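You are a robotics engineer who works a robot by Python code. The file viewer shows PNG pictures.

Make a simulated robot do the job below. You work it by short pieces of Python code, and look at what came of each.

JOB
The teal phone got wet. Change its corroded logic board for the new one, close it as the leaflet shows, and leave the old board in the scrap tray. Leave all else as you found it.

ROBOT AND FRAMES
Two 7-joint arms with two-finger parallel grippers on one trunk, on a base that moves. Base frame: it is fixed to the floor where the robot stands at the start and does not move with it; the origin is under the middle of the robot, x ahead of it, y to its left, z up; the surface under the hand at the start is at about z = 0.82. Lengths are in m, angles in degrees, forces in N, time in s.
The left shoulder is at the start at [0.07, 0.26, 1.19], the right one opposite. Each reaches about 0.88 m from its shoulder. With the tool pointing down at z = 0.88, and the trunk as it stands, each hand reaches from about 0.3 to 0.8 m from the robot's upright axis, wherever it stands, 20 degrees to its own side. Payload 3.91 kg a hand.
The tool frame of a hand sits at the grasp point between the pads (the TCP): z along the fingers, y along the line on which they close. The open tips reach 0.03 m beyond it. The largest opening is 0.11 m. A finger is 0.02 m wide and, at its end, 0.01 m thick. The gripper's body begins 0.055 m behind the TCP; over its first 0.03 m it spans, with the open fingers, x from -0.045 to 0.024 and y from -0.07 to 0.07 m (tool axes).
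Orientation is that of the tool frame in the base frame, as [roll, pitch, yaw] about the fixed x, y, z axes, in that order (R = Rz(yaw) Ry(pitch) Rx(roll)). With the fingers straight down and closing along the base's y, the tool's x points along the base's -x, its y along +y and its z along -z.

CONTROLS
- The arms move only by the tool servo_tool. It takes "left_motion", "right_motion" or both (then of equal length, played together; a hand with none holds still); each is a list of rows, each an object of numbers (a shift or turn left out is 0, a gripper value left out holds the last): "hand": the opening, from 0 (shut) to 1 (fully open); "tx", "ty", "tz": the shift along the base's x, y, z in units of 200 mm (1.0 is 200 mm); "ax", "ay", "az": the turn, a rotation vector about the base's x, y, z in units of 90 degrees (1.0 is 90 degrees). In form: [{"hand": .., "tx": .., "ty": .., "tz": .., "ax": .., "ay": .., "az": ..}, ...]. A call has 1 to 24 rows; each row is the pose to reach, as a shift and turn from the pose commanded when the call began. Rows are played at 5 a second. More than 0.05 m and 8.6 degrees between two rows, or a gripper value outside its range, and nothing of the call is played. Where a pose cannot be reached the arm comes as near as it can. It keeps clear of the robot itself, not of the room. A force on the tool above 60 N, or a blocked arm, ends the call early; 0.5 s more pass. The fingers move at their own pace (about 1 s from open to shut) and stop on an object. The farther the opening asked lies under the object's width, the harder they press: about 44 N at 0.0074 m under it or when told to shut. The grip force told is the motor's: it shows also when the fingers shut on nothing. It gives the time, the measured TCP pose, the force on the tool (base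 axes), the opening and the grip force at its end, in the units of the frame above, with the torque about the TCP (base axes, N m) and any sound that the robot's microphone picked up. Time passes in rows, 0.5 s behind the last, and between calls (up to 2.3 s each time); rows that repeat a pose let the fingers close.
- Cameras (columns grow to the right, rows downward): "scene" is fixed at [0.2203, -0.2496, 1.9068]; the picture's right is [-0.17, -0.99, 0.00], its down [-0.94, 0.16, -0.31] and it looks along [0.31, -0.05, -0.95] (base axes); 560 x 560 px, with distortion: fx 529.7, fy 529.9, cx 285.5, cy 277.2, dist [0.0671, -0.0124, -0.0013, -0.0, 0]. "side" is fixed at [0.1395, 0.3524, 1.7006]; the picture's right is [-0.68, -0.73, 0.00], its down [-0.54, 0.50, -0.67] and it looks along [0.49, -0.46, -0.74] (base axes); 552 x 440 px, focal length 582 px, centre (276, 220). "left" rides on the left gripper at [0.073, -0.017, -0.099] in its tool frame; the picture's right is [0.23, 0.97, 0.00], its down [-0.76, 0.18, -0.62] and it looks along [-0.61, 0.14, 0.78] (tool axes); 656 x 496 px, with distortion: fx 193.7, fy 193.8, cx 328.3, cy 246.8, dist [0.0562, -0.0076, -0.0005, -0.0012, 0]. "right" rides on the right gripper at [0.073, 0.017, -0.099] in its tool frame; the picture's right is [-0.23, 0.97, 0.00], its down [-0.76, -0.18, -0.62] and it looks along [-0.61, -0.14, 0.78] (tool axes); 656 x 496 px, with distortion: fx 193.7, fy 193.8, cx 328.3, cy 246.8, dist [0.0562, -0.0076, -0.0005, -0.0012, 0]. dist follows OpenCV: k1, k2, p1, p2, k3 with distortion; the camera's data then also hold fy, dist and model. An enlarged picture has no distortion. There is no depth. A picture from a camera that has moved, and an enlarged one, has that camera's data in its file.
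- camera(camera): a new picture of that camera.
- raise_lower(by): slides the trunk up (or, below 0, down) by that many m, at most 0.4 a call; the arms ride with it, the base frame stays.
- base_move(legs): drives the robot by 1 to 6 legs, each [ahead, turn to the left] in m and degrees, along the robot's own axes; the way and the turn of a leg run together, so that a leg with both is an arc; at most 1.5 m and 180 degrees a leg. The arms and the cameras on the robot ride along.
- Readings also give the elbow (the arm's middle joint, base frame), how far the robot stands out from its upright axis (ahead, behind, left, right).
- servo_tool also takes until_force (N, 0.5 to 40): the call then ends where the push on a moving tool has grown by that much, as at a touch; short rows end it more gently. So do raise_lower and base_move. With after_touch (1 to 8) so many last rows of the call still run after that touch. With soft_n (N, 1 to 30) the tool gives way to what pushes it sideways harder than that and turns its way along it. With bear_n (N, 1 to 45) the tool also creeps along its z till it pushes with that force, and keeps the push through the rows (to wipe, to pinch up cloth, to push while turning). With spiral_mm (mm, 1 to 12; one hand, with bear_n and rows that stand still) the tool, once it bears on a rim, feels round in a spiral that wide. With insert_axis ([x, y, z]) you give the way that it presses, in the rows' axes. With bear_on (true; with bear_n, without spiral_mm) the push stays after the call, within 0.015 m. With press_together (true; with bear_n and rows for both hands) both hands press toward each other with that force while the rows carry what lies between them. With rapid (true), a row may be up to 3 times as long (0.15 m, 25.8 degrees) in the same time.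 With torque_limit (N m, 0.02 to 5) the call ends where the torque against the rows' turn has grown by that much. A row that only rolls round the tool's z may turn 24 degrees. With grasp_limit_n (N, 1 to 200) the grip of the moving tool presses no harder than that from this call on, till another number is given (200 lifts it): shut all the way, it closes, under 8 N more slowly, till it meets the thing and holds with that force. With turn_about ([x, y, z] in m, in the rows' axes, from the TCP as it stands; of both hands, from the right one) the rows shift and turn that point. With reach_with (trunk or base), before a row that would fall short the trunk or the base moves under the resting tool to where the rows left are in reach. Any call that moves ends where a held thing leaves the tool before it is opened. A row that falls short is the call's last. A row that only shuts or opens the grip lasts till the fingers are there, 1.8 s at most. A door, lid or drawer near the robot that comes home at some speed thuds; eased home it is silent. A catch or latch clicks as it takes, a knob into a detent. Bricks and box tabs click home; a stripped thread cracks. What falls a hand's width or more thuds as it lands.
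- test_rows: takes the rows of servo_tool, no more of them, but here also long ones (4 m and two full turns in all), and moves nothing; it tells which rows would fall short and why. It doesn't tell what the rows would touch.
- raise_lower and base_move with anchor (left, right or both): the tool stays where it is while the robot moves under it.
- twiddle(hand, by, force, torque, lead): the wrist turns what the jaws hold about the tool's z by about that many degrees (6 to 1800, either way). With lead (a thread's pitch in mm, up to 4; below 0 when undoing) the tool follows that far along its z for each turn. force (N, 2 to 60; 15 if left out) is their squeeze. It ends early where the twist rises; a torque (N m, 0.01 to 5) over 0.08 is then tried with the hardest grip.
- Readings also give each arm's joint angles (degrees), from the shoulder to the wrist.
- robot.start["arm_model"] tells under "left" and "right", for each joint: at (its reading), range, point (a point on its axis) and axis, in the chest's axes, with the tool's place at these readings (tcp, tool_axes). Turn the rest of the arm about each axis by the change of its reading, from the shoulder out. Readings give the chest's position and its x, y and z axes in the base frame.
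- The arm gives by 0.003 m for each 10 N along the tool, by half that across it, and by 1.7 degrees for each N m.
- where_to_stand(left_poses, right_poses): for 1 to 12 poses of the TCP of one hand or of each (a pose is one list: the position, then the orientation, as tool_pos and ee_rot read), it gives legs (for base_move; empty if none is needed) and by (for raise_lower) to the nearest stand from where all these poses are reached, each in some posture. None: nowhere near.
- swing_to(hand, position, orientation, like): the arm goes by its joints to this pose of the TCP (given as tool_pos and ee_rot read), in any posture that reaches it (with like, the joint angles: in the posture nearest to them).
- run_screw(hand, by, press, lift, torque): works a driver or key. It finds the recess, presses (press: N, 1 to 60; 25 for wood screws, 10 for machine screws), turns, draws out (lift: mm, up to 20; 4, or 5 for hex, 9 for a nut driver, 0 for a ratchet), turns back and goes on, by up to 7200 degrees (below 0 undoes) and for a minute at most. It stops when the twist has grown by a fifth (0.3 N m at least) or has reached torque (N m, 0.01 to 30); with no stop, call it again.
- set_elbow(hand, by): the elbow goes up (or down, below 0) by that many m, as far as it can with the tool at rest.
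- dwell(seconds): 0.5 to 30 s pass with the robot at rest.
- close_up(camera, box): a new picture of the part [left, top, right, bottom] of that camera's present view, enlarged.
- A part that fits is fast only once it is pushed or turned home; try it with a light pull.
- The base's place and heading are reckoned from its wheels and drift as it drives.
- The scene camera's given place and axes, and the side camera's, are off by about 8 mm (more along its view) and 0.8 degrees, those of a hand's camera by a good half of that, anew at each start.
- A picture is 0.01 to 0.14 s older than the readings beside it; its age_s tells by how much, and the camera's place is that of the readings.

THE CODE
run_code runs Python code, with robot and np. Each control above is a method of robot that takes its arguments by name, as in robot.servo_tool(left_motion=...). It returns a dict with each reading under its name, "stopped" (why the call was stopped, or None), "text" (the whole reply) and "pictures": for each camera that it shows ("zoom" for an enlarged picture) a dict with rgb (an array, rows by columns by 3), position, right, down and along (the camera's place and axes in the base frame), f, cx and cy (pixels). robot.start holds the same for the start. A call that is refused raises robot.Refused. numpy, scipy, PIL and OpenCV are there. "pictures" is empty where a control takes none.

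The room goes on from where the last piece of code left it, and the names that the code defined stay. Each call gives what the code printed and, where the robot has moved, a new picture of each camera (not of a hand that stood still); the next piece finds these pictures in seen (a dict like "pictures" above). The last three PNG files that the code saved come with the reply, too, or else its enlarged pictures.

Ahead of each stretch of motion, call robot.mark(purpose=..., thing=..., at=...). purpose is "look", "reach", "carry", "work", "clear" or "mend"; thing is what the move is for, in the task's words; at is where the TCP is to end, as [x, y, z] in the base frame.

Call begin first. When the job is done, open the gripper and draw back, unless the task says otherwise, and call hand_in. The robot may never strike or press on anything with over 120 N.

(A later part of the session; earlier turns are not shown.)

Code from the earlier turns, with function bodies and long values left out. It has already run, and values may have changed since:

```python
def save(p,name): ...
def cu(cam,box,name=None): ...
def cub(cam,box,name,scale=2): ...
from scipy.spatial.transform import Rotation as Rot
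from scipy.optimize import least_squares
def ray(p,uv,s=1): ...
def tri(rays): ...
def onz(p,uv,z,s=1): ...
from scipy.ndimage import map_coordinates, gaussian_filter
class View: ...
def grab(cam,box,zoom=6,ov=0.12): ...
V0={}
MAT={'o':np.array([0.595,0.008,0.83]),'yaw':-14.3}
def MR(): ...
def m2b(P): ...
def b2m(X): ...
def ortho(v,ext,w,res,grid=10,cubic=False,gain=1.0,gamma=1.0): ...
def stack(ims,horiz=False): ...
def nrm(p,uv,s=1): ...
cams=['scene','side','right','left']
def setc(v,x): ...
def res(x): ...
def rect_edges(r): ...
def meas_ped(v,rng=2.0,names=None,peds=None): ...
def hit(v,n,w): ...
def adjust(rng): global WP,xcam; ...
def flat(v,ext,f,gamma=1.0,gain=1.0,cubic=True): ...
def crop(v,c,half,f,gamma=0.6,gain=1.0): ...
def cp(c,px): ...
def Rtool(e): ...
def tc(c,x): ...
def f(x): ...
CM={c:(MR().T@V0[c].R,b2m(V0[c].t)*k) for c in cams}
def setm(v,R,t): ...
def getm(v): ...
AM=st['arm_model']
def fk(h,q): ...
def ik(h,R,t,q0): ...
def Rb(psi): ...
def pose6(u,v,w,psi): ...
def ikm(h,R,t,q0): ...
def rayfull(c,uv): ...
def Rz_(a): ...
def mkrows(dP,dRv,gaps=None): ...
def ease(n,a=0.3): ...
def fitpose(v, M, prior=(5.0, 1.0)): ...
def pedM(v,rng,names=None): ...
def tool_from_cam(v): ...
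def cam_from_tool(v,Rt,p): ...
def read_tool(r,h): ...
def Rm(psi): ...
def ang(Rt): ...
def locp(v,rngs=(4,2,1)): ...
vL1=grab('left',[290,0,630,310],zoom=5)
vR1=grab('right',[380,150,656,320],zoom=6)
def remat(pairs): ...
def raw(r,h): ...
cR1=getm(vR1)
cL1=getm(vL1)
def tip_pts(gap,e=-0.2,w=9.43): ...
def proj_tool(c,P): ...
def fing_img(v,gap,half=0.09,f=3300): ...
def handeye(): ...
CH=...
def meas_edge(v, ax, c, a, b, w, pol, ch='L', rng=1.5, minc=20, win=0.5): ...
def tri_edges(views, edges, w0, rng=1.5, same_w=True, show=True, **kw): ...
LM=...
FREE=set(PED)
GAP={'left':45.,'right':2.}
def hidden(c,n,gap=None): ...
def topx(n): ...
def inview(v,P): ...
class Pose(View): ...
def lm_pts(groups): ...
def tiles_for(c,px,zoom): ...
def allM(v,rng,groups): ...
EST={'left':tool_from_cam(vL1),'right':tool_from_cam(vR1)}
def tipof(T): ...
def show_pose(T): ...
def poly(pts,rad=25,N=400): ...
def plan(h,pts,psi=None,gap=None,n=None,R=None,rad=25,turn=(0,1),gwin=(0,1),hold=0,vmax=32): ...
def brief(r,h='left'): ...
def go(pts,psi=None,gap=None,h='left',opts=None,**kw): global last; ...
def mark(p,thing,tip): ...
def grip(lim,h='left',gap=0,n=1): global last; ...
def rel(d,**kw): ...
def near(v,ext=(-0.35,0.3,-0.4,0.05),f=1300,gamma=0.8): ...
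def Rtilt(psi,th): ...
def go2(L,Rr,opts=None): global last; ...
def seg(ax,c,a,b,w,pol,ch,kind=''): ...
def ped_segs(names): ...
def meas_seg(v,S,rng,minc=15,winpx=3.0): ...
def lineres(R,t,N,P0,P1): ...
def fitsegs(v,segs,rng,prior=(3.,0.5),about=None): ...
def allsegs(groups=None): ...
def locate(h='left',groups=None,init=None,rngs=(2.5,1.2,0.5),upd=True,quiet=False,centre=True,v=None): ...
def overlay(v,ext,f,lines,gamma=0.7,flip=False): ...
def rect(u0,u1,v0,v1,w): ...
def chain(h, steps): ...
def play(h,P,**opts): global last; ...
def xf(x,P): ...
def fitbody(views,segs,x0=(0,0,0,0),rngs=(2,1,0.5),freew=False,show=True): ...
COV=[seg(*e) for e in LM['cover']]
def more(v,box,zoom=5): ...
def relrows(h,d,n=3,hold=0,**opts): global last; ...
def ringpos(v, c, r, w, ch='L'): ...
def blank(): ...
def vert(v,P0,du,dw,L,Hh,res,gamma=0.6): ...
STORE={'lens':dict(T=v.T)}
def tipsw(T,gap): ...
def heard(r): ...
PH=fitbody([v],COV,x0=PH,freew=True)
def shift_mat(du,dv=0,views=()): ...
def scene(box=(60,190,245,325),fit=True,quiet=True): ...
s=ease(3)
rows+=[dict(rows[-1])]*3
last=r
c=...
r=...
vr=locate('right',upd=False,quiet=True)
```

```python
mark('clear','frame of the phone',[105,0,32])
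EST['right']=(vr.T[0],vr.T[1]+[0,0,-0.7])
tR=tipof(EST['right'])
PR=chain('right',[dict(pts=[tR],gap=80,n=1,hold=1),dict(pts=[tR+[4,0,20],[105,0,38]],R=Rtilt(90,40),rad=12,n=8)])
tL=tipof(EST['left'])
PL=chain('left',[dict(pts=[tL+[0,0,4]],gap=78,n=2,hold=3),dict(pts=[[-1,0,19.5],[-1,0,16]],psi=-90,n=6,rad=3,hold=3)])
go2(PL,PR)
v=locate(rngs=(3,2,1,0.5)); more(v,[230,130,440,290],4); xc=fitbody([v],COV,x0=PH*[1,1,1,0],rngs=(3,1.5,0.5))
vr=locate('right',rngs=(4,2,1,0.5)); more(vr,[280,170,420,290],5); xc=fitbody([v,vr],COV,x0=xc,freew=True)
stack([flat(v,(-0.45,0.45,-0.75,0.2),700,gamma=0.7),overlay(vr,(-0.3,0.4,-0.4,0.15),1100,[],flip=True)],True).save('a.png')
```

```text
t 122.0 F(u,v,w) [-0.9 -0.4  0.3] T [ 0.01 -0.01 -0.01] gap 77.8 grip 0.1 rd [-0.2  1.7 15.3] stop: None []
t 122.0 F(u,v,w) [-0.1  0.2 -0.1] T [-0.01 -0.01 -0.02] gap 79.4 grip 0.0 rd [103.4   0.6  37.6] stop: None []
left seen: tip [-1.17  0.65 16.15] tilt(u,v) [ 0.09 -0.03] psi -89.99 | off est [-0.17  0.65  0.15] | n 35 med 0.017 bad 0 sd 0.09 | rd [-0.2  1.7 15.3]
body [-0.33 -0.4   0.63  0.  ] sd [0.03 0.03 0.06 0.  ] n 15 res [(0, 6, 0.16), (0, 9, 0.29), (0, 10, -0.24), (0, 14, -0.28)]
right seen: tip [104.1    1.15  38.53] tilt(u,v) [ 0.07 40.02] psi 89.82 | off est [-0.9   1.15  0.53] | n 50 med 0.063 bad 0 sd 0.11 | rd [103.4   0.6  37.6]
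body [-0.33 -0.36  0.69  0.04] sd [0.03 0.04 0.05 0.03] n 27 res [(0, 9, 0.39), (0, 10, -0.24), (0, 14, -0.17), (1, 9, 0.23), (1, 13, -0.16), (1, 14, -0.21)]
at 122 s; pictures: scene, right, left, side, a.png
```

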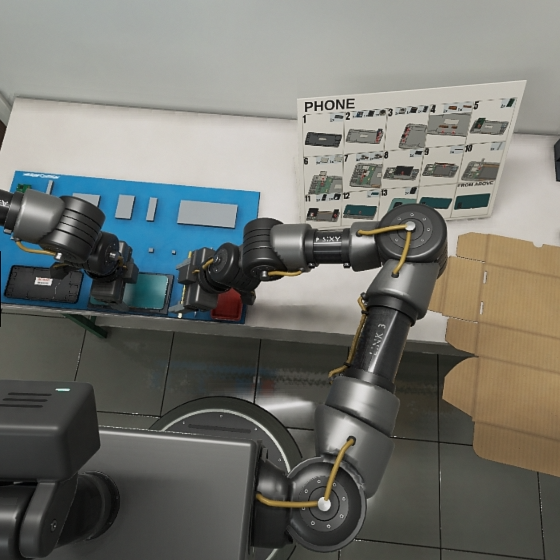

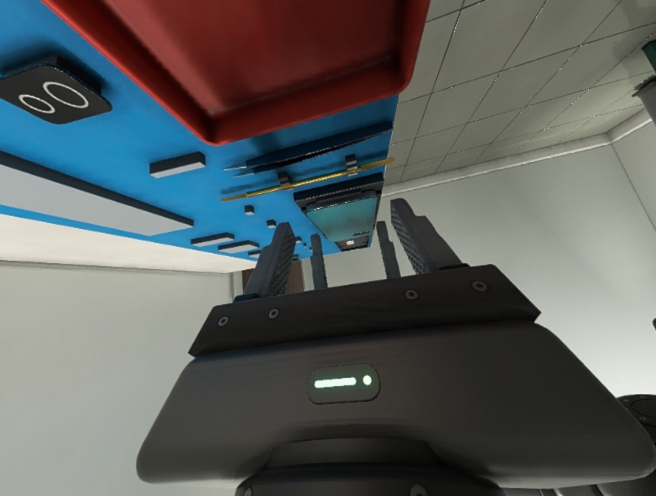

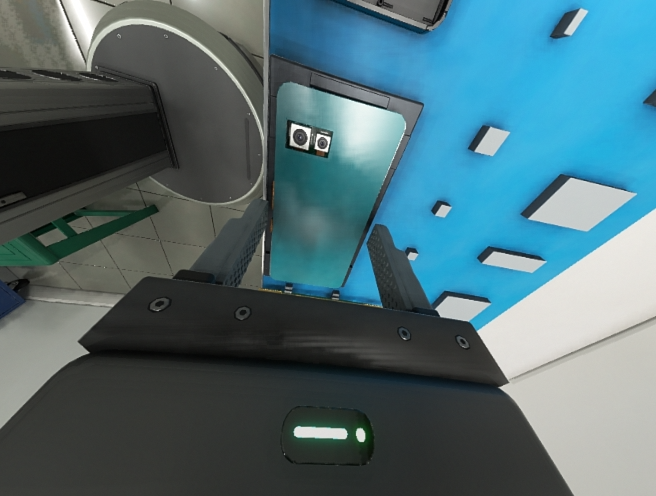

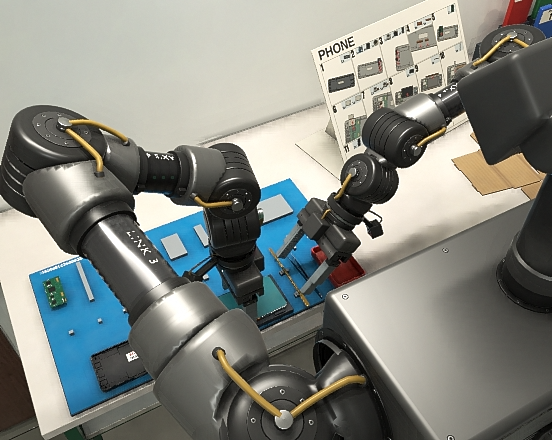

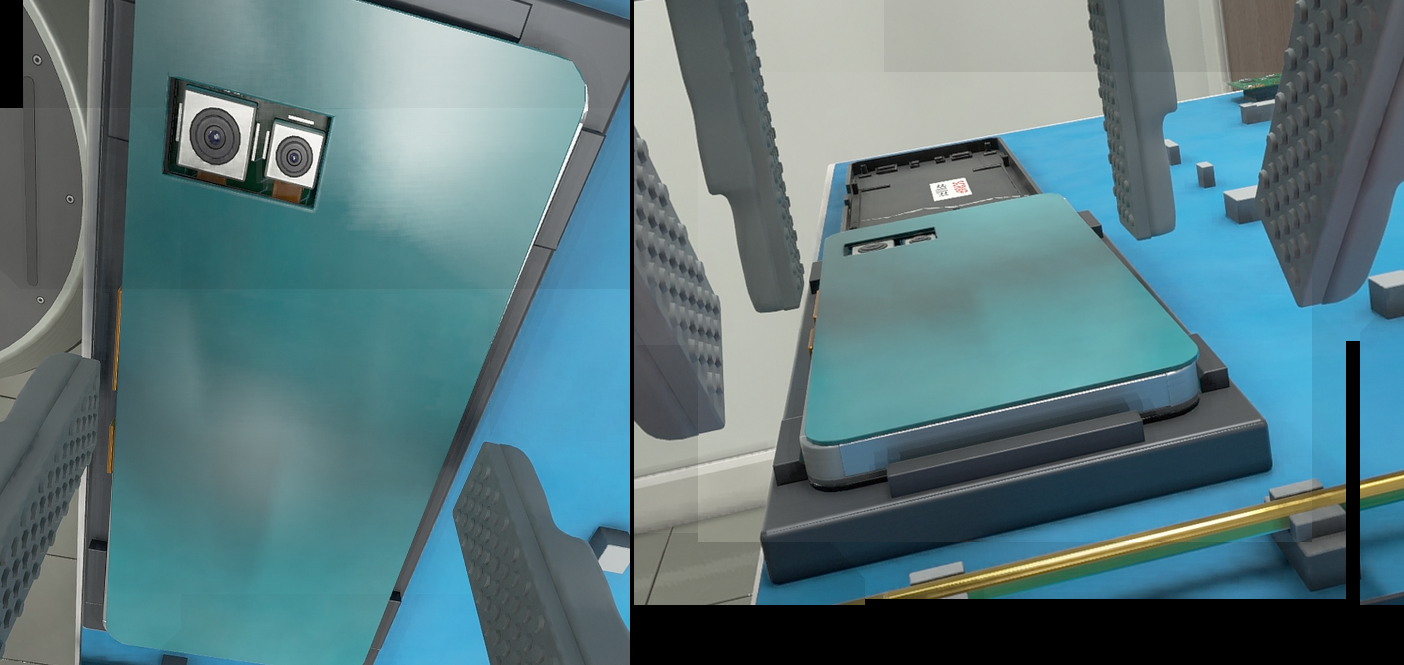

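```python
mark('reach','back cover',[1,-0.36,10.9])
go([[1,-0.36,10.9]],psi=-90,n=3,hold=2)
v=locate(); print(tipsw(v.T,72))
if 10.05<tipof(v.T)[2]-0.33<11.1:
    grip(14,gap=64)
    mark('carry','back cover',[136,193,0.3])
    v=locate(); print(tipsw(v.T,72))
    rel([0,0,10],n=5,hold=1); v=locate()
    vr=locate('right',upd=False,quiet=True); more(vr,[280,170,420,290],5)
overlay(vr,(-0.3,0.4,-0.4,0.15),1300,[],flip=True).save('a.png')
```

```text
t 123.1 F(u,v,w) [ 0.1  0.5 -0.3] T [0.04 0.01 0.03] gap 77.8 grip 0.0 rd [ 0.4 -1.4 11.3] stop: None []
left seen: tip [ 0.34 -1.09 11.33] tilt(u,v) [-0.43 -0.08] psi -90.00 | off est [-0.66 -0.73  0.43] | n 37 med 0.015 bad 0 sd 0.07 | rd [ 0.4 -1.4 11.3]
[[11.25, 11.28], [10.71, 10.74]]
t 124.2 F(u,v,w) [ 0.7 -0.1  0.4] T [-0.01  0.01 -0.01] gap 71.4 grip 12.2 rd [ 2.   0.6 11.8] stop: None []
left seen: tip [ 0.35 -0.45 11.41] tilt(u,v) [-0.37 -0.06] psi -89.99 | off est [0.01 0.64 0.09] | n 37 med 0.017 bad 0 sd 0.07 | rd [ 2.   0.6 11.8]
[[11.3, 11.33], [10.84, 10.86]]
t 125.5 F(u,v,w) [ 0.1 -0.9  1.1] T [-0.02 -0.01  0.01] gap 71.4 grip 12.9 rd [ 1.2 -2.2 19.4] stop: None []
left seen: tip [ 1.12 -1.55 20.93] tilt(u,v) [-0.36 -0.07] psi -89.96 | off est [ 0.77 -1.11 -0.48] | n 37 med 0.021 bad 0 sd 0.08 | rd [ 1.2 -2.2 19.4]
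at 126 s; pictures: scene, left, side, a.png
```

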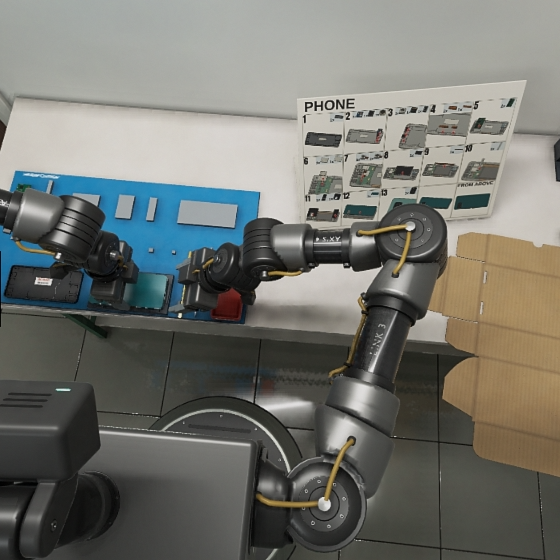

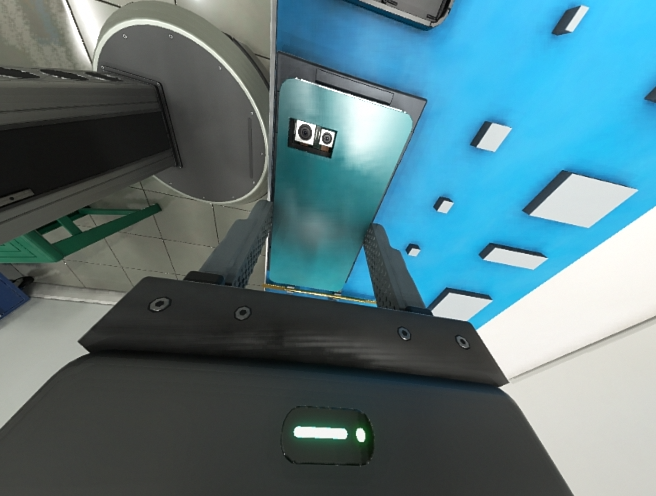

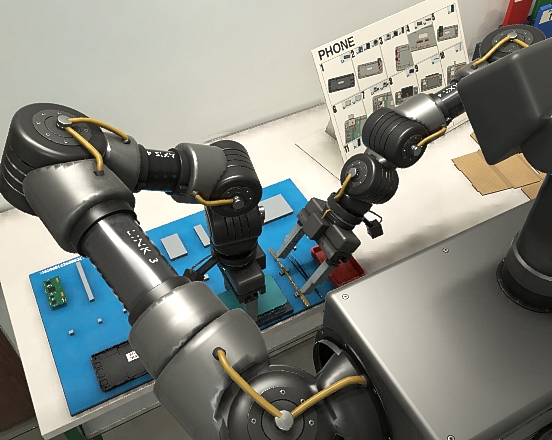

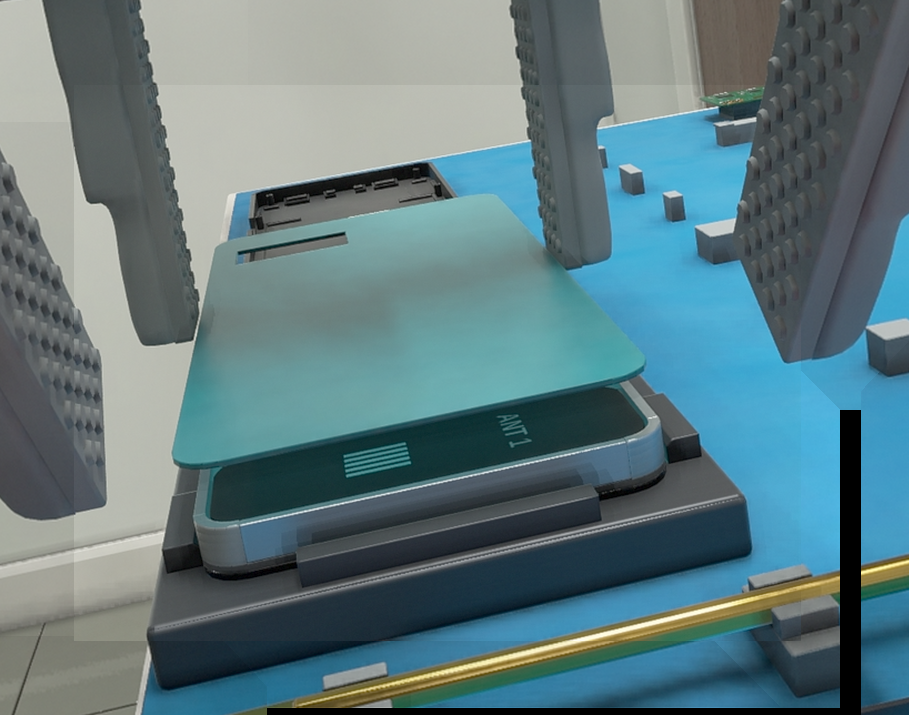

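```python
go([[1,-1,32],[25,150,32],[135.7,193,32],[135.7,193,4.5]],psi=-90,rad=40,n=22,hold=2)
FREE.discard('back')
v=locate(rngs=(3,2,1,0.5))
if not last['stopped']:
    go([[135.7,193,0.2]],n=3,hold=2)
    v=locate(); STORE['back']=dict(T=v.T)
vs=scene((60,215,200,325),quiet=False)
ortho(vs,(-85,85,-45,45),9.5,8,grid=5,cubic=True,gamma=0.6).save('a.png')
```

```text
t 130.6 F(u,v,w) [-0.3  0.1  0.4] T [-0.   -0.02  0.02] gap 71.4 grip 12.5 rd [136.7 193.    4.1] stop: None []
left seen: tip [135.24 194.7    4.01] tilt(u,v) [-0.08 -0.05] psi -89.97 | off est [-0.46  1.7  -0.49] | n 10 med 0.019 bad 0 sd 0.32 | rd [136.7 193.    4.1]
t 131.6 F(u,v,w) [-0.4  0.2 -0.7] T [-0.01 -0.02  0.03] gap 71.4 grip 12.3 rd [135.2 192.6  -0.5] stop: None []
left seen: tip [134.81 193.46   0.16] tilt(u,v) [-0.04 -0.15] psi -89.89 | off est [-0.89  0.46 -0.04] | n 10 med 0.021 bad 0 sd 0.32 | rd [135.2 192.6  -0.5]
scene 29 0.031114365409945423 [ 1.2364  3.1033 -0.9555]
at 132 s; pictures: scene, left, side, a.png
```

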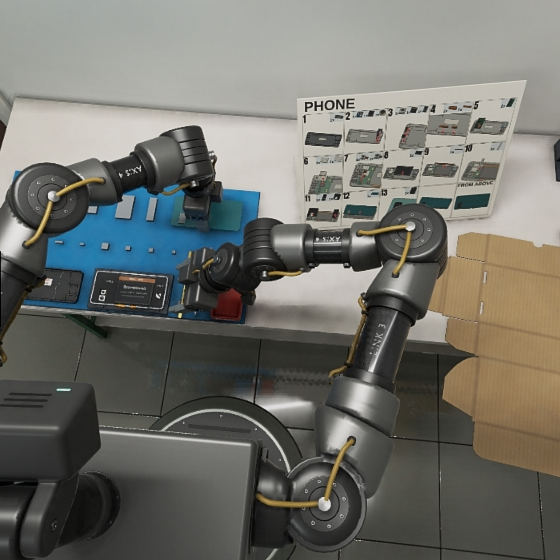

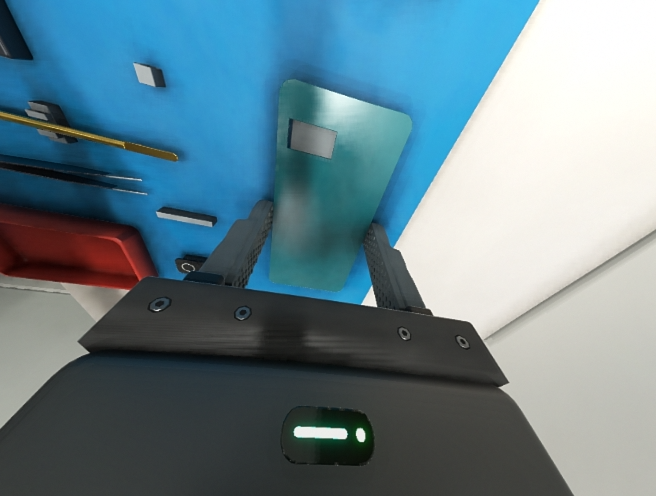

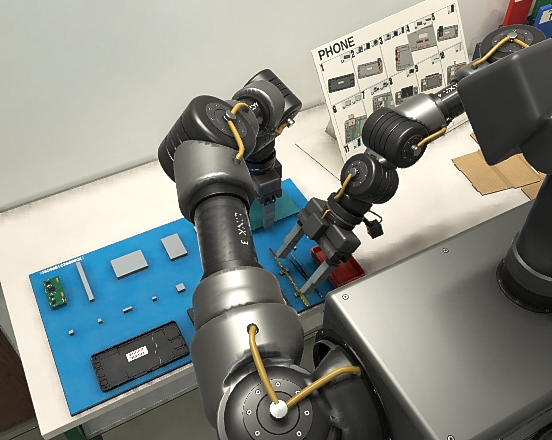

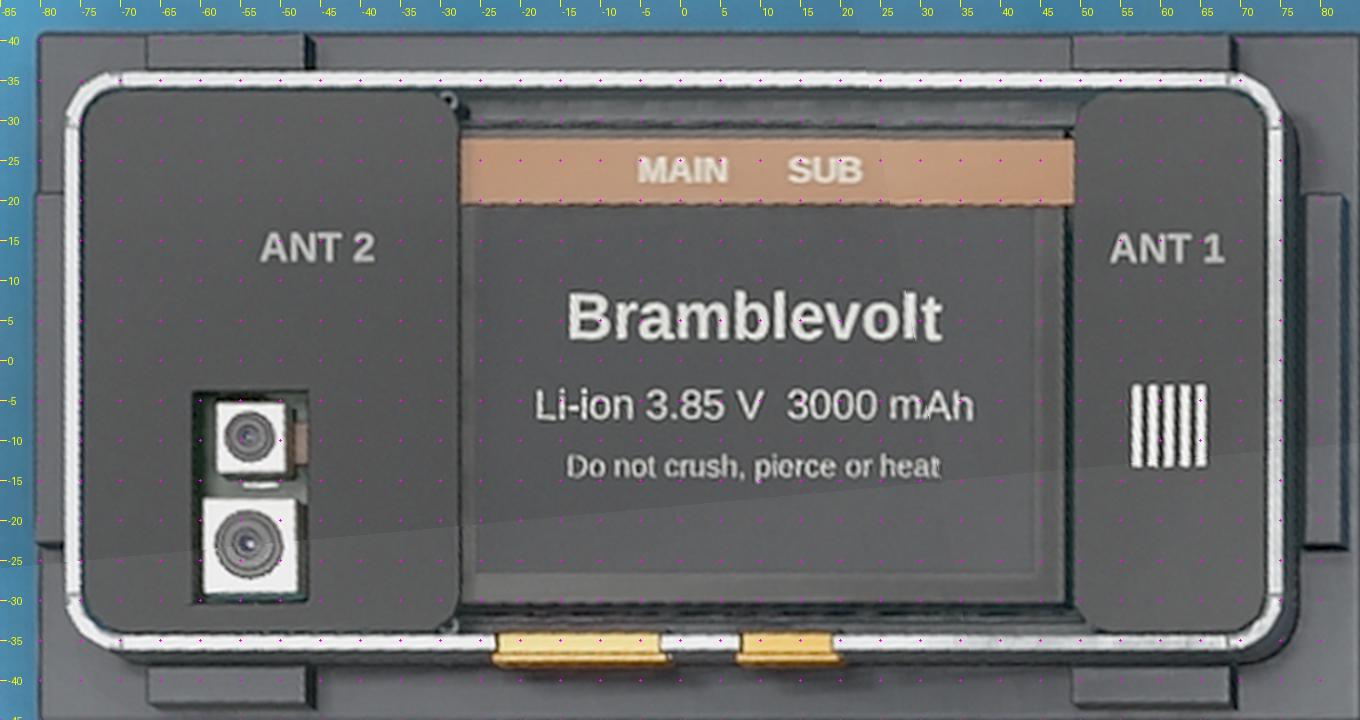

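```python
vr=locate('right',rngs=(3,2,1,0.5)); more(vr,[280,170,420,290],6)
vd=grab('side',[185,270,300,350]); setm(vd,CM['side'][0],CM['side'][1]+[7,0,0])
overlay(vr,(-0.17,0.28,-0.24,0.0),3000,[],flip=True,gamma=0.6).save('a.png')
```

```text
right seen: tip [104.14   1.51  38.25] tilt(u,v) [ 0.05 40.06] psi 89.82 | off est [ 0.04  0.36 -0.29] | n 42 med 0.060 bad 0 sd 0.13 | rd [103.5   0.8  37.4]
at 132 s; pictures: a.png
```

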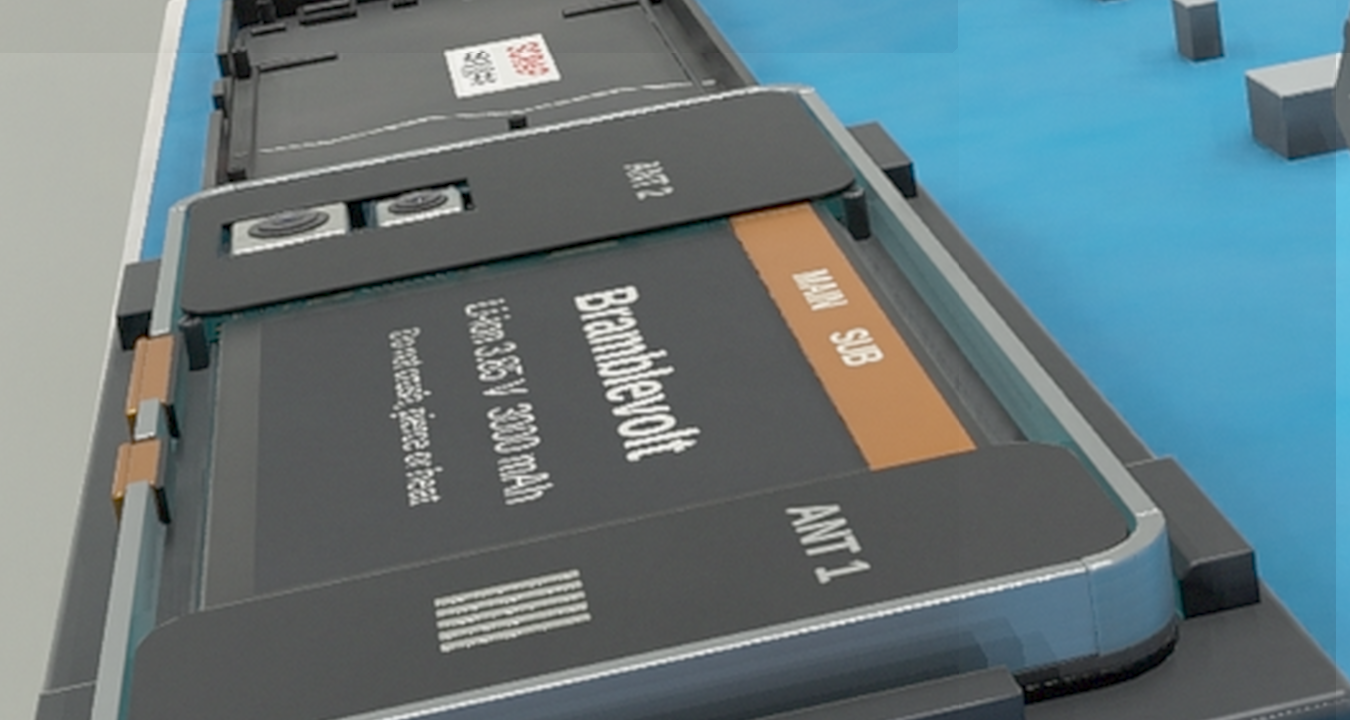

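```python
CM0={'scene':(CM['scene'][0],CM['scene'][1]-[6.5,0,0]),'side':CM['side']}
MOVE=np.array([7.,1.5,0.])   # old mat frame -> present mat frame: shift, yaw
def fixedpose(c,x): return Rz_(x[2])@CM0[c][0],Rz_(x[2])@CM0[c][1]+[x[0],x[1],0]
def fitmat(s,rngs=(3,1.5,0.7),upd=True):
    global MOVE
    x=MOVE.copy(); segs=allsegs()
    for g in rngs:
        setm(s,*fixedpose(s.cam,x)); M=[(q,meas_seg(s,q,g)) for q in segs]; M=[(q,m) for q,m in M if m]
        N=np.array([m[0] for q,m in M]);P0=np.array([q[0] for q,m in M]);P1=np.array([q[1] for q,m in M])
        r=least_squares(lambda y:np.r_[lineres(*fixedpose(s.cam,y),N,P0,P1)/0.08,(y-x)/[5,5,1]],x,loss='cauchy',f_scale=1+g*2); x=r.x
    setm(s,*fixedpose(s.cam,x))
    if upd: MOVE=x
    return x,len(M),np.median(abs(r.fun))*0.08
def scene(box=(60,190,245,325),quiet=True):
    s=grab('scene',list(box)); o=fitmat(s)
    if not quiet: print(o)
    return s
vs=scene((0,175,262,325),quiet=False)
vd=grab('side',[40,240,300,420]); print(fitmat(vd,upd=False))
def opatch(v,ext,w,res=5,ch='L'):
    u0,u1,v0,v1=ext; U,Vv=np.meshgrid(np.arange(u0,u1,1/res),np.arange(v0,v1,1/res)); return CH[ch](v.samp(v.norm(m2b(np.stack([U,Vv,np.full_like(U,w)],-1)))))
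def sweep(a,b,ext,ws,ch='L',sig=(1.5,1.5)):
    sc=[]
    for w in ws:
        A=gaussian_filter(np.nan_to_num(opatch(a,ext,w,ch=ch)),sig);B=gaussian_filter(np.nan_to_num(opatch(b,ext,w,ch=ch)),sig); A-=A.mean();B-=B.mean(); sc.append((A*B).sum()/np.sqrt((A*A).sum()*(B*B).sum()+1e-9))
    i=int(np.argmax(sc)); return round(float(ws[i]),2),round(float(sc[i]),2)
ws=np.arange(5,12.5,0.05)
for n,e in dict(ant2=(-55,-36,10,18),bat=(-16,35,1,10),flex=(-7,25,21.5,26.5),ant1=(52,70,10,18),camL=(-58.6,-49,-28,-18),camS=(-57.3,-50,-13.3,-6)).items(): print(n,sweep(vs,vr,e,ws),sweep(vs,vd,e,ws),sweep(vd,vr,e,ws))
stack([ortho(vd,(-80,-15,-40,0),10.4,10,grid=5,cubic=True,gamma=0.6),ortho(vr,(-80,-15,-40,0),10.4,10,grid=5,cubic=True,gamma=0.6)],True).save('a.png')
```

```text
(array([5.9366, 0.2579, 0.3993]), 52, np.float64(0.05842649247276462))
(array([5.9047, 0.1821, 0.364 ]), 47, np.float64(0.04020752469965154))
ant2 (10.7, 0.87) (12.45, 0.09) (12.45, 0.47)
bat (8.9, 0.9) (5.0, 0.12) (11.3, 0.16)
flex (9.65, 0.92) (5.0, 0.07) (7.9, 0.31)
ant1 (10.7, 0.93) (5.0, 0.23) (9.15, 0.37)
camL (10.75, 0.85) (6.65, 0.48) (10.05, 0.71)
camS (10.35, 0.83) (7.35, 0.53) (9.7, 0.79)
at 132 s; pictures: a.png
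```

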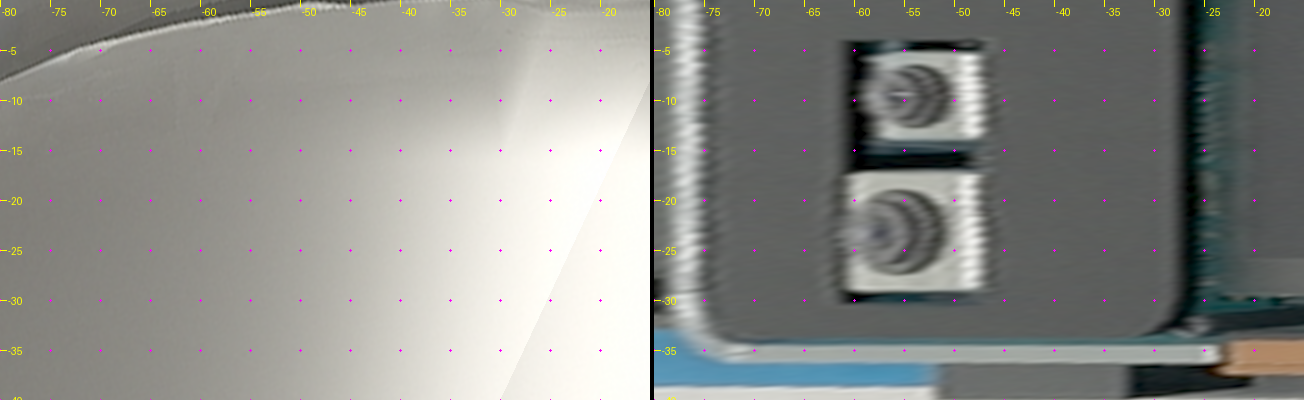

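```python
def set_mat(o=None,yaw=None,views=()):
    P=[getm(x) for x in views]
    if o is not None: MAT['o']=np.array(o,float)
    if yaw is not None: MAT['yaw']=yaw
    for x,p in zip(views,P): setm(x,*p)
def sync(pairs,views=()):
    # put the mat's origin so that readings agree with vision, yaw from the scene camera
    yaw=-15.2487-MOVE[2]; set_mat(yaw=yaw,views=views)
    o=np.mean([pr-MR()@T[1]/1000 for T,pr in pairs],0); set_mat(o=o,views=views)
sync([(vr.T,np.array(last['right_tool_pos'])),(v.T,np.array(last['left_tool_pos']))],(v,vr,vs)); print(MAT)
sp1=grab('right',[205,150,400,215],6); setm(sp1,*getm(vr))
a=overlay(sp1,(-0.58,-0.28,-0.33,-0.2),4400,[],flip=True,gamma=0.7); b=overlay(sp1,(0.05,0.35,-0.5,-0.34),4400,[],flip=True,gamma=0.7)
stack([a,b]).save('a.png')
print('blade far'); tri_edges([V0['scene'],V0['side'],V0['right'],V0['left']] and [],[],0) if False else None
for c in cams: setm(V0[c],*(CM0[c] if c in CM0 else CM[c]))
setm(vL1,*cL1); setm(vR1,*cR1); VS=[V0['scene'],V0['side'],V0['right'],V0['left'],vR1]
tri_edges(VS,[(0,107.8,80,94,1,'R'),(0,112.2,80,94,-1,'R')],2)
tri_edges(VS,[(0,106.5,-42,-27,1,'R'),(0,113.5,-42,-27,-1,'R')],2)
stack([ortho(V0['right'],(100,120,-55,105),1.5,7,grid=5,cubic=True).rotate(-90,expand=True),ortho(vs,(100,120,-55,105),1.5,7,grid=5,cubic=True).rotate(-90,expand=True)]).save('b.png')
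```

```text
{'o': array([0.6091, 0.0082, 0.8353]), 'yaw': np.float64(-15.64802281204535)}
blade far
c [107.49 112.48] w 0.56 res [((0, 1), 0.15), ((2, 0), -0.23), ((4, 0), 0.4)] n [5 5]
c [106.51 113.3 ] w 0.57 res [((2, 0), -0.23), ((4, 0), 0.14), ((4, 1), -0.24)] n [4 4]
at 132 s; pictures: a.png, b.png
```

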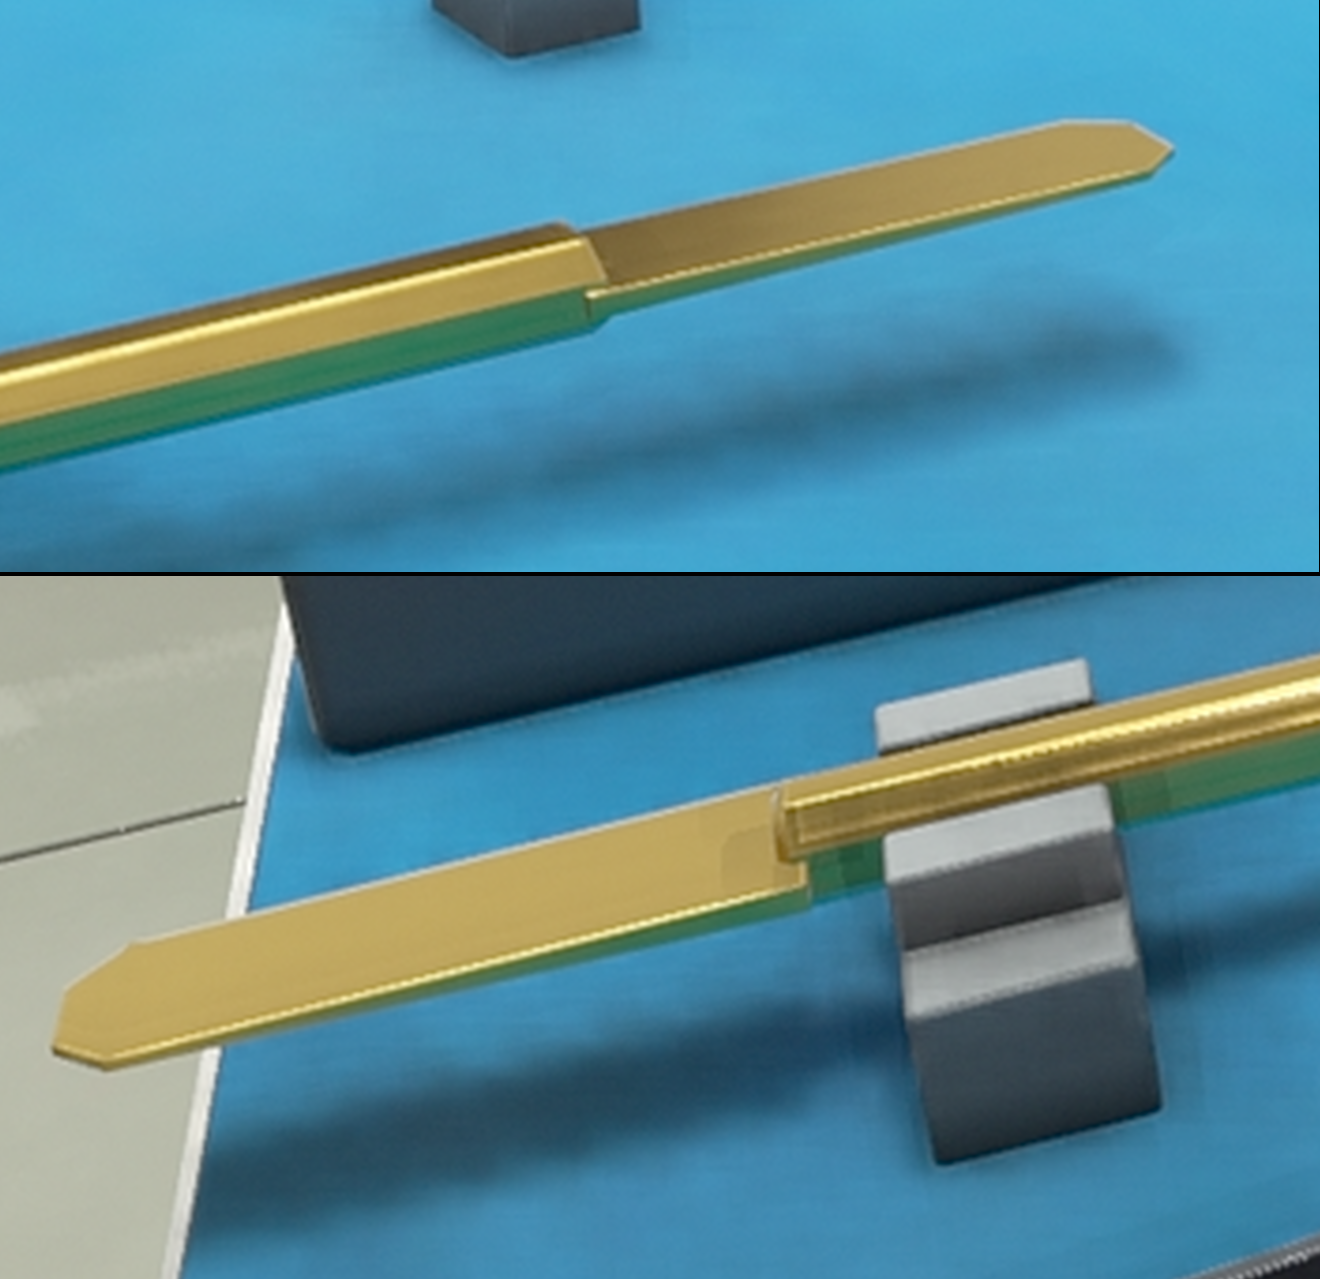

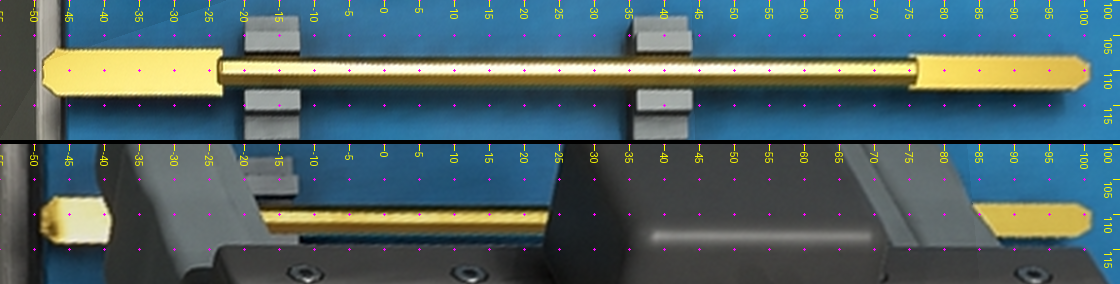

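```python
def Rlean(psi,lean):
    # lean>0: the hand leans towards its camera's side
    return Rm(psi)@Rot.from_euler('y',lean,degrees=True).as_matrix()
print(Rlean(90,30)[:,2],Rtilt(90,30)[:,2],Rlean(-90,30)[:,2])
ch=np.array(last['chest position']); CA=Rz_(-15.38)
def ikt(h,R,tip,q7):
    q0=np.array(last[h+'_joint angles']); q0[6]=q7; rg=np.array(AM[h]['range'],float)
    q,e=ikm(h,CA.T@MR()@R,CA.T@(m2b(np.array(tip)-30*R[:,2])-ch),q0); return np.round(q),round(e,1),int(np.min(np.minimum(q-rg[:,0],rg[:,1]-q)))
for h,psi,lean,tip,q7 in [('left',0,38,(110,62,0),160),('left',-180,38,(110,-4,0),-10),('left',-180,28,(110,-4,0),-10),('left',-90,30,(5,-3,16),80),('right',0,38,(110,62,0),160),('right',180,38,(110,-4,0),0),('right',180,28,(110,-4,0),0),('right',90,0,(58,0,11),100),('right',90,-12,(8,193,0),80),('right',90,30,(15,0,16),90)]:
    print(h,psi,lean,tip,ikt(h,Rlean(psi,lean),tip,q7))
blank()
```

```text
[ 0.5   -0.    -0.866] [-0.5    0.    -0.866] [-0.5   -0.    -0.866]
left 0 38 (110, 62, 0) (array([  95.,  -16., -145.,   50.,  -65.,   72.,  152.]), np.float64(0.0), 2)
left -180 38 (110, -4, 0) (array([ 101.,  -23., -129.,  129.,  -84.,  -36.,   69.]), np.float64(5.8), 0)
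left -180 28 (110, -4, 0) (array([ 104.,  -15., -125.,  127.,  -72.,  -30.,   52.]), np.float64(0.0), 7)
left -90 30 (5, -3, 16) (array([ 108.,  -11., -130.,  109.,  -72.,   16.,  110.]), np.float64(0.0), 11)
right 0 38 (110, 62, 0) (array([  94.,  -23., -147.,   46.,  -51.,   77.,  168.]), np.float64(8.8), 0)
right 180 38 (110, -4, 0) (array([  98.,  -23., -120.,  117.,  -84.,  -32.,   55.]), np.float64(20.5), 0)
right 180 28 (110, -4, 0) (array([ 102.,  -22., -119.,  115.,  -75.,  -23.,   48.]), np.float64(0.0), 1)
right 90 0 (58, 0, 11) (array([ 100.,  -15., -111.,   91.,  -66.,    9.,  107.]), np.float64(0.0), 7)
right 90 -12 (8, 193, 0) (array([  95.,  -23., -133.,   42.,  -43.,   37.,   84.]), np.float64(10.9), 0)
right 90 30 (15, 0, 16) (array([  97.,  -23., -109.,   79.,  -84.,   14.,  100.]), np.float64(106.8), 0)
at 132 s; pictures: a.png
```

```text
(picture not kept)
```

```python
def Rlean(psi,lean): return Rm(psi)@Rot.from_euler('y',-lean,degrees=True).as_matrix()
for h,psi,lean,tip,q7 in [('left',0,38,(110,62,0),160),('left',0,28,(110,62,0),160),('left',-180,38,(110,-4,0),-10),('left',-180,28,(110,-4,0),-10),('left',-90,30,(5,-3,16),80),('right',0,38,(110,62,0),160),('right',180,38,(110,-4,0),0),('right',180,28,(110,-4,0),0),('right',90,-12,(8,193,0),80),('right',90,30,(15,0,16),90)]:
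    print(h,psi,lean,tip,ikt(h,Rlean(psi,lean),tip,q7))
blank()
```

```text
left 0 38 (110, 62, 0) (array([ 66.,  15., -86., 112., -84., -60., 172.]), np.float64(76.8), 0)
left 0 28 (110, 62, 0) (array([ 74.,  13., -88., 107., -84., -41., 172.]), np.float64(70.0), 0)
left -180 38 (110, -4, 0) (array([  96.,   -4., -125.,   75.,  -65.,   51.,  -13.]), np.float64(0.0), 18)
left -180 28 (110, -4, 0) (array([  97.,    0., -119.,   86.,  -63.,   37.,   -4.]), np.float64(0.0), 20)
left -90 30 (5, -3, 16) (array([ 82.,  46., -96., 125., -54.,  -4.,  74.]), np.float64(0.0), 18)
right 0 38 (110, 62, 0) (array([ 66.,   2., -86.,  98., -84., -61., 172.]), np.float64(80.7), 0)
right 180 38 (110, -4, 0) (array([  95.,  -16., -128.,   63.,  -63.,   58.,  -11.]), np.float64(0.0), 7)
right 180 28 (110, -4, 0) (array([  96.,  -11., -119.,   75.,  -64.,   41.,   -3.]), np.float64(0.0), 12)
right 90 -12 (8, 193, 0) (array([  88.,  -23., -103.,   39.,  -80.,    2.,   63.]), np.float64(87.0), 0)
right 90 30 (15, 0, 16) (array([ 84.,   3., -97., 103., -54., -12.,  95.]), np.float64(0.0), 25)
at 132 s; pictures: a.png
```

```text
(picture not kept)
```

```python
for h,psi,lean,tip,q7 in [('right',90,0,(50,100,-7),90),('right',90,-10,(50,100,-7),90),('right',90,0,(50,100,30),90),('right',180,-10,(175,135,-7),10)]:
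    print(h,psi,lean,tip,ikt(h,Rlean(psi,lean),tip,q7))
# frame rim (bright top face), inner and outer edges
RIM=[seg(1,sg*c,a,a+12,10.87,p*sg,'L') for sg in (1,-1) for c,p in ((35.85,-1),(34.3,1)) for a in ((-66,-45,-20,5,28,54) if sg>0 else (-66,-45,28,54))]+[seg(0,sg*c,a,a+12,10.87,p*sg,'L') for sg in (1,-1) for c,p in ((75.85,-1),(74.3,1)) for a in (-26,-6,14)]
PH=fitbody([vs,vr],RIM,x0=(-0.3,-0.4,0,0),freew=True)
for s_ in RIM[::2]:
    m=meas_seg(vs,(xf(PH,s_[0]),xf(PH,s_[1]),s_[2],s_[3],''),0.6); print(s_[0][:2],None if m is None else round(m[1],2),end='; ')
def pho(v,ext,w,res,**kw): return ortho(v,ext,w,res,**kw)
stack([ortho(vs,(40,80,-40,40),10.7,9,grid=2,cubic=True,gamma=0.6),ortho(vs,(-80,-20,-40,40),10.7,9,grid=2,cubic=True,gamma=0.6)],True).save('a.png')
```

```text
right 90 0 (50, 100, -7) (array([  95.,  -19., -115.,   62.,  -68.,   16.,   83.]), np.float64(0.0), 3)
right 90 -10 (50, 100, -7) (array([  89.,  -23., -106.,   52.,  -84.,    7.,   75.]), np.float64(20.2), 0)
right 90 0 (50, 100, 30) (array([ 100.,  -19., -115.,   65.,  -68.,   21.,   86.]), np.float64(0.0), 4)
right 180 -10 (175, 135, -7) (array([  97.,    0., -116.,   87.,  -64.,   -1.,   -3.]), np.float64(0.0), 20)
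body [-0.3  -0.38  0.   -0.18] sd [0.03 0.02 0.02 0.04] n 58 res [(0, 12, 0.32), (0, 13, 0.29), (0, 14, 0.31), (0, 15, 0.31), (0, 16, 0.19), (0, 17, 0.19), (0, 18, 0.19), (0, 19, 0.19), (1, 1, -0.33), (1, 2, -0.34), (1, 3, -0.27), (1, 4, -0.24), (1, 5, -0.22), (1, 6, -0.16), (1, 16, -0.23), (1, 17, -0.21), (1, 18, -0.15), (1, 23, -0.19), (1, 24, -0.17)]
[-66.    35.85] 0.03; [-20.    35.85] -0.0; [28.   35.85] 0.0; [-66.   34.3] -0.14; [-20.   34.3] -0.13; [28.  34.3] -0.13; [-66.   -35.85] -0.32; [ 28.   -35.85] -0.31; [-66.  -34.3] 0.19; [ 28.  -34.3] 0.19; [ 75.85 -26.  ] -0.12; [75.85 14.  ] -0.11; [74.3 -6. ] -0.02; [-75.85 -26.  ] -0.09; [-75.85  14.  ] -0.1; [-74.3  -6. ] -0.01;
at 132 s; pictures: a.png
```

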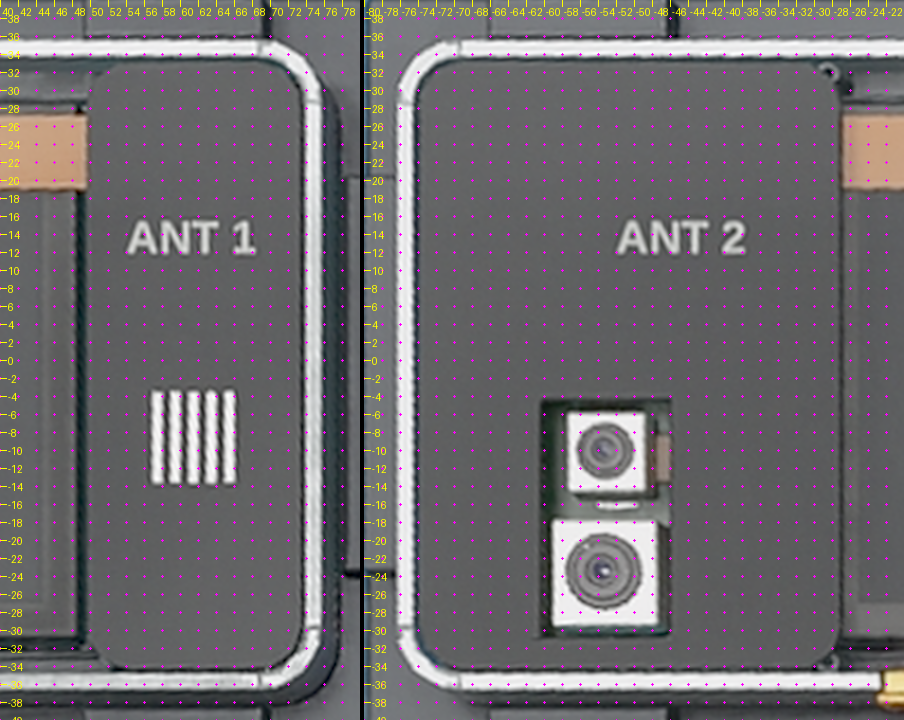

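```python
RIM=[seg(1,sg*c,a,a+12,10.8,p*sg,'L') for sg in (1,-1) for c,p in ((35.9,-1),(34.1,1)) for a in ((-66,-45,-20,5,28,54) if sg>0 else (-66,-45,28,54))]+[seg(0,sg*c,a,a+12,10.8,p*sg,'L') for sg in (1,-1) for c,p in ((75.9,-1),(74.15,1)) for a in (-26,-6,14)]
LM['rests']=[(1,c,a,a+2,0.75,p,'R') for a in (104.5,113.5) for c,p in ((-20,1),(-12,-1),(36,1),(44,-1))]+[(0,c,a,a+5,0.75,p,'R') for a in (-18.5,37.5) for c,p in ((107,-1),(113,1))]
mark('clear','back cover',[135,193,20])
tL=tipof(EST['left'])
PL=chain('left',[dict(pts=[tL],gap=80,n=1,hold=1),dict(pts=[tL+[0,0,25]],n=3)])
PR=plan('right',[[120,0,60],[270,-10,90]],R=Rtilt(90,20),gap=70,n=10)
go2(PL,PR)
RS=Rlean(-180,45)
mark('reach','pry tool',[110,-9.5,0.8])
go([[128,150,60],[110,0,45],[110,-9.5,14]],R=RS,gap=12,rad=40,n=21,turn=(0,0.9),gwin=(0.1,0.8),hold=3)
v=locate(rngs=(3,2,1,0.5))
near(v,f=1200).rotate(180).save('a.png')
```

```text
t 134.3 F(u,v,w) [-0.2 -0.2  0.8] T [ 0.01 -0.02  0.  ] gap 80.2 grip 0.1 rd [136.  193.5  25.1] stop: None []
t 134.3 F(u,v,w) [ 0.  -0.4 -0.9] T [-0.02  0.01 -0.04] gap 71.1 grip 0.1 rd [270.9 -10.1  90.2] stop: None []
t 139.8 F(u,v,w) [-0.3 -1.1 -0.5] T [ 0.01 -0.02 -0.01] gap 14.3 grip 0.0 rd [111.4  -9.9  14.4] stop: None []
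left seen: tip [112.22 -10.16  12.67] tilt(u,v) [-44.78  -1.66] psi 179.74 | off est [ 2.22 -0.66 -1.33] | n 5 med 0.001 bad 0 sd 0.89 | rd [111.4  -9.9  14.4]
at 140 s; pictures: scene, right, left, side, a.png
```

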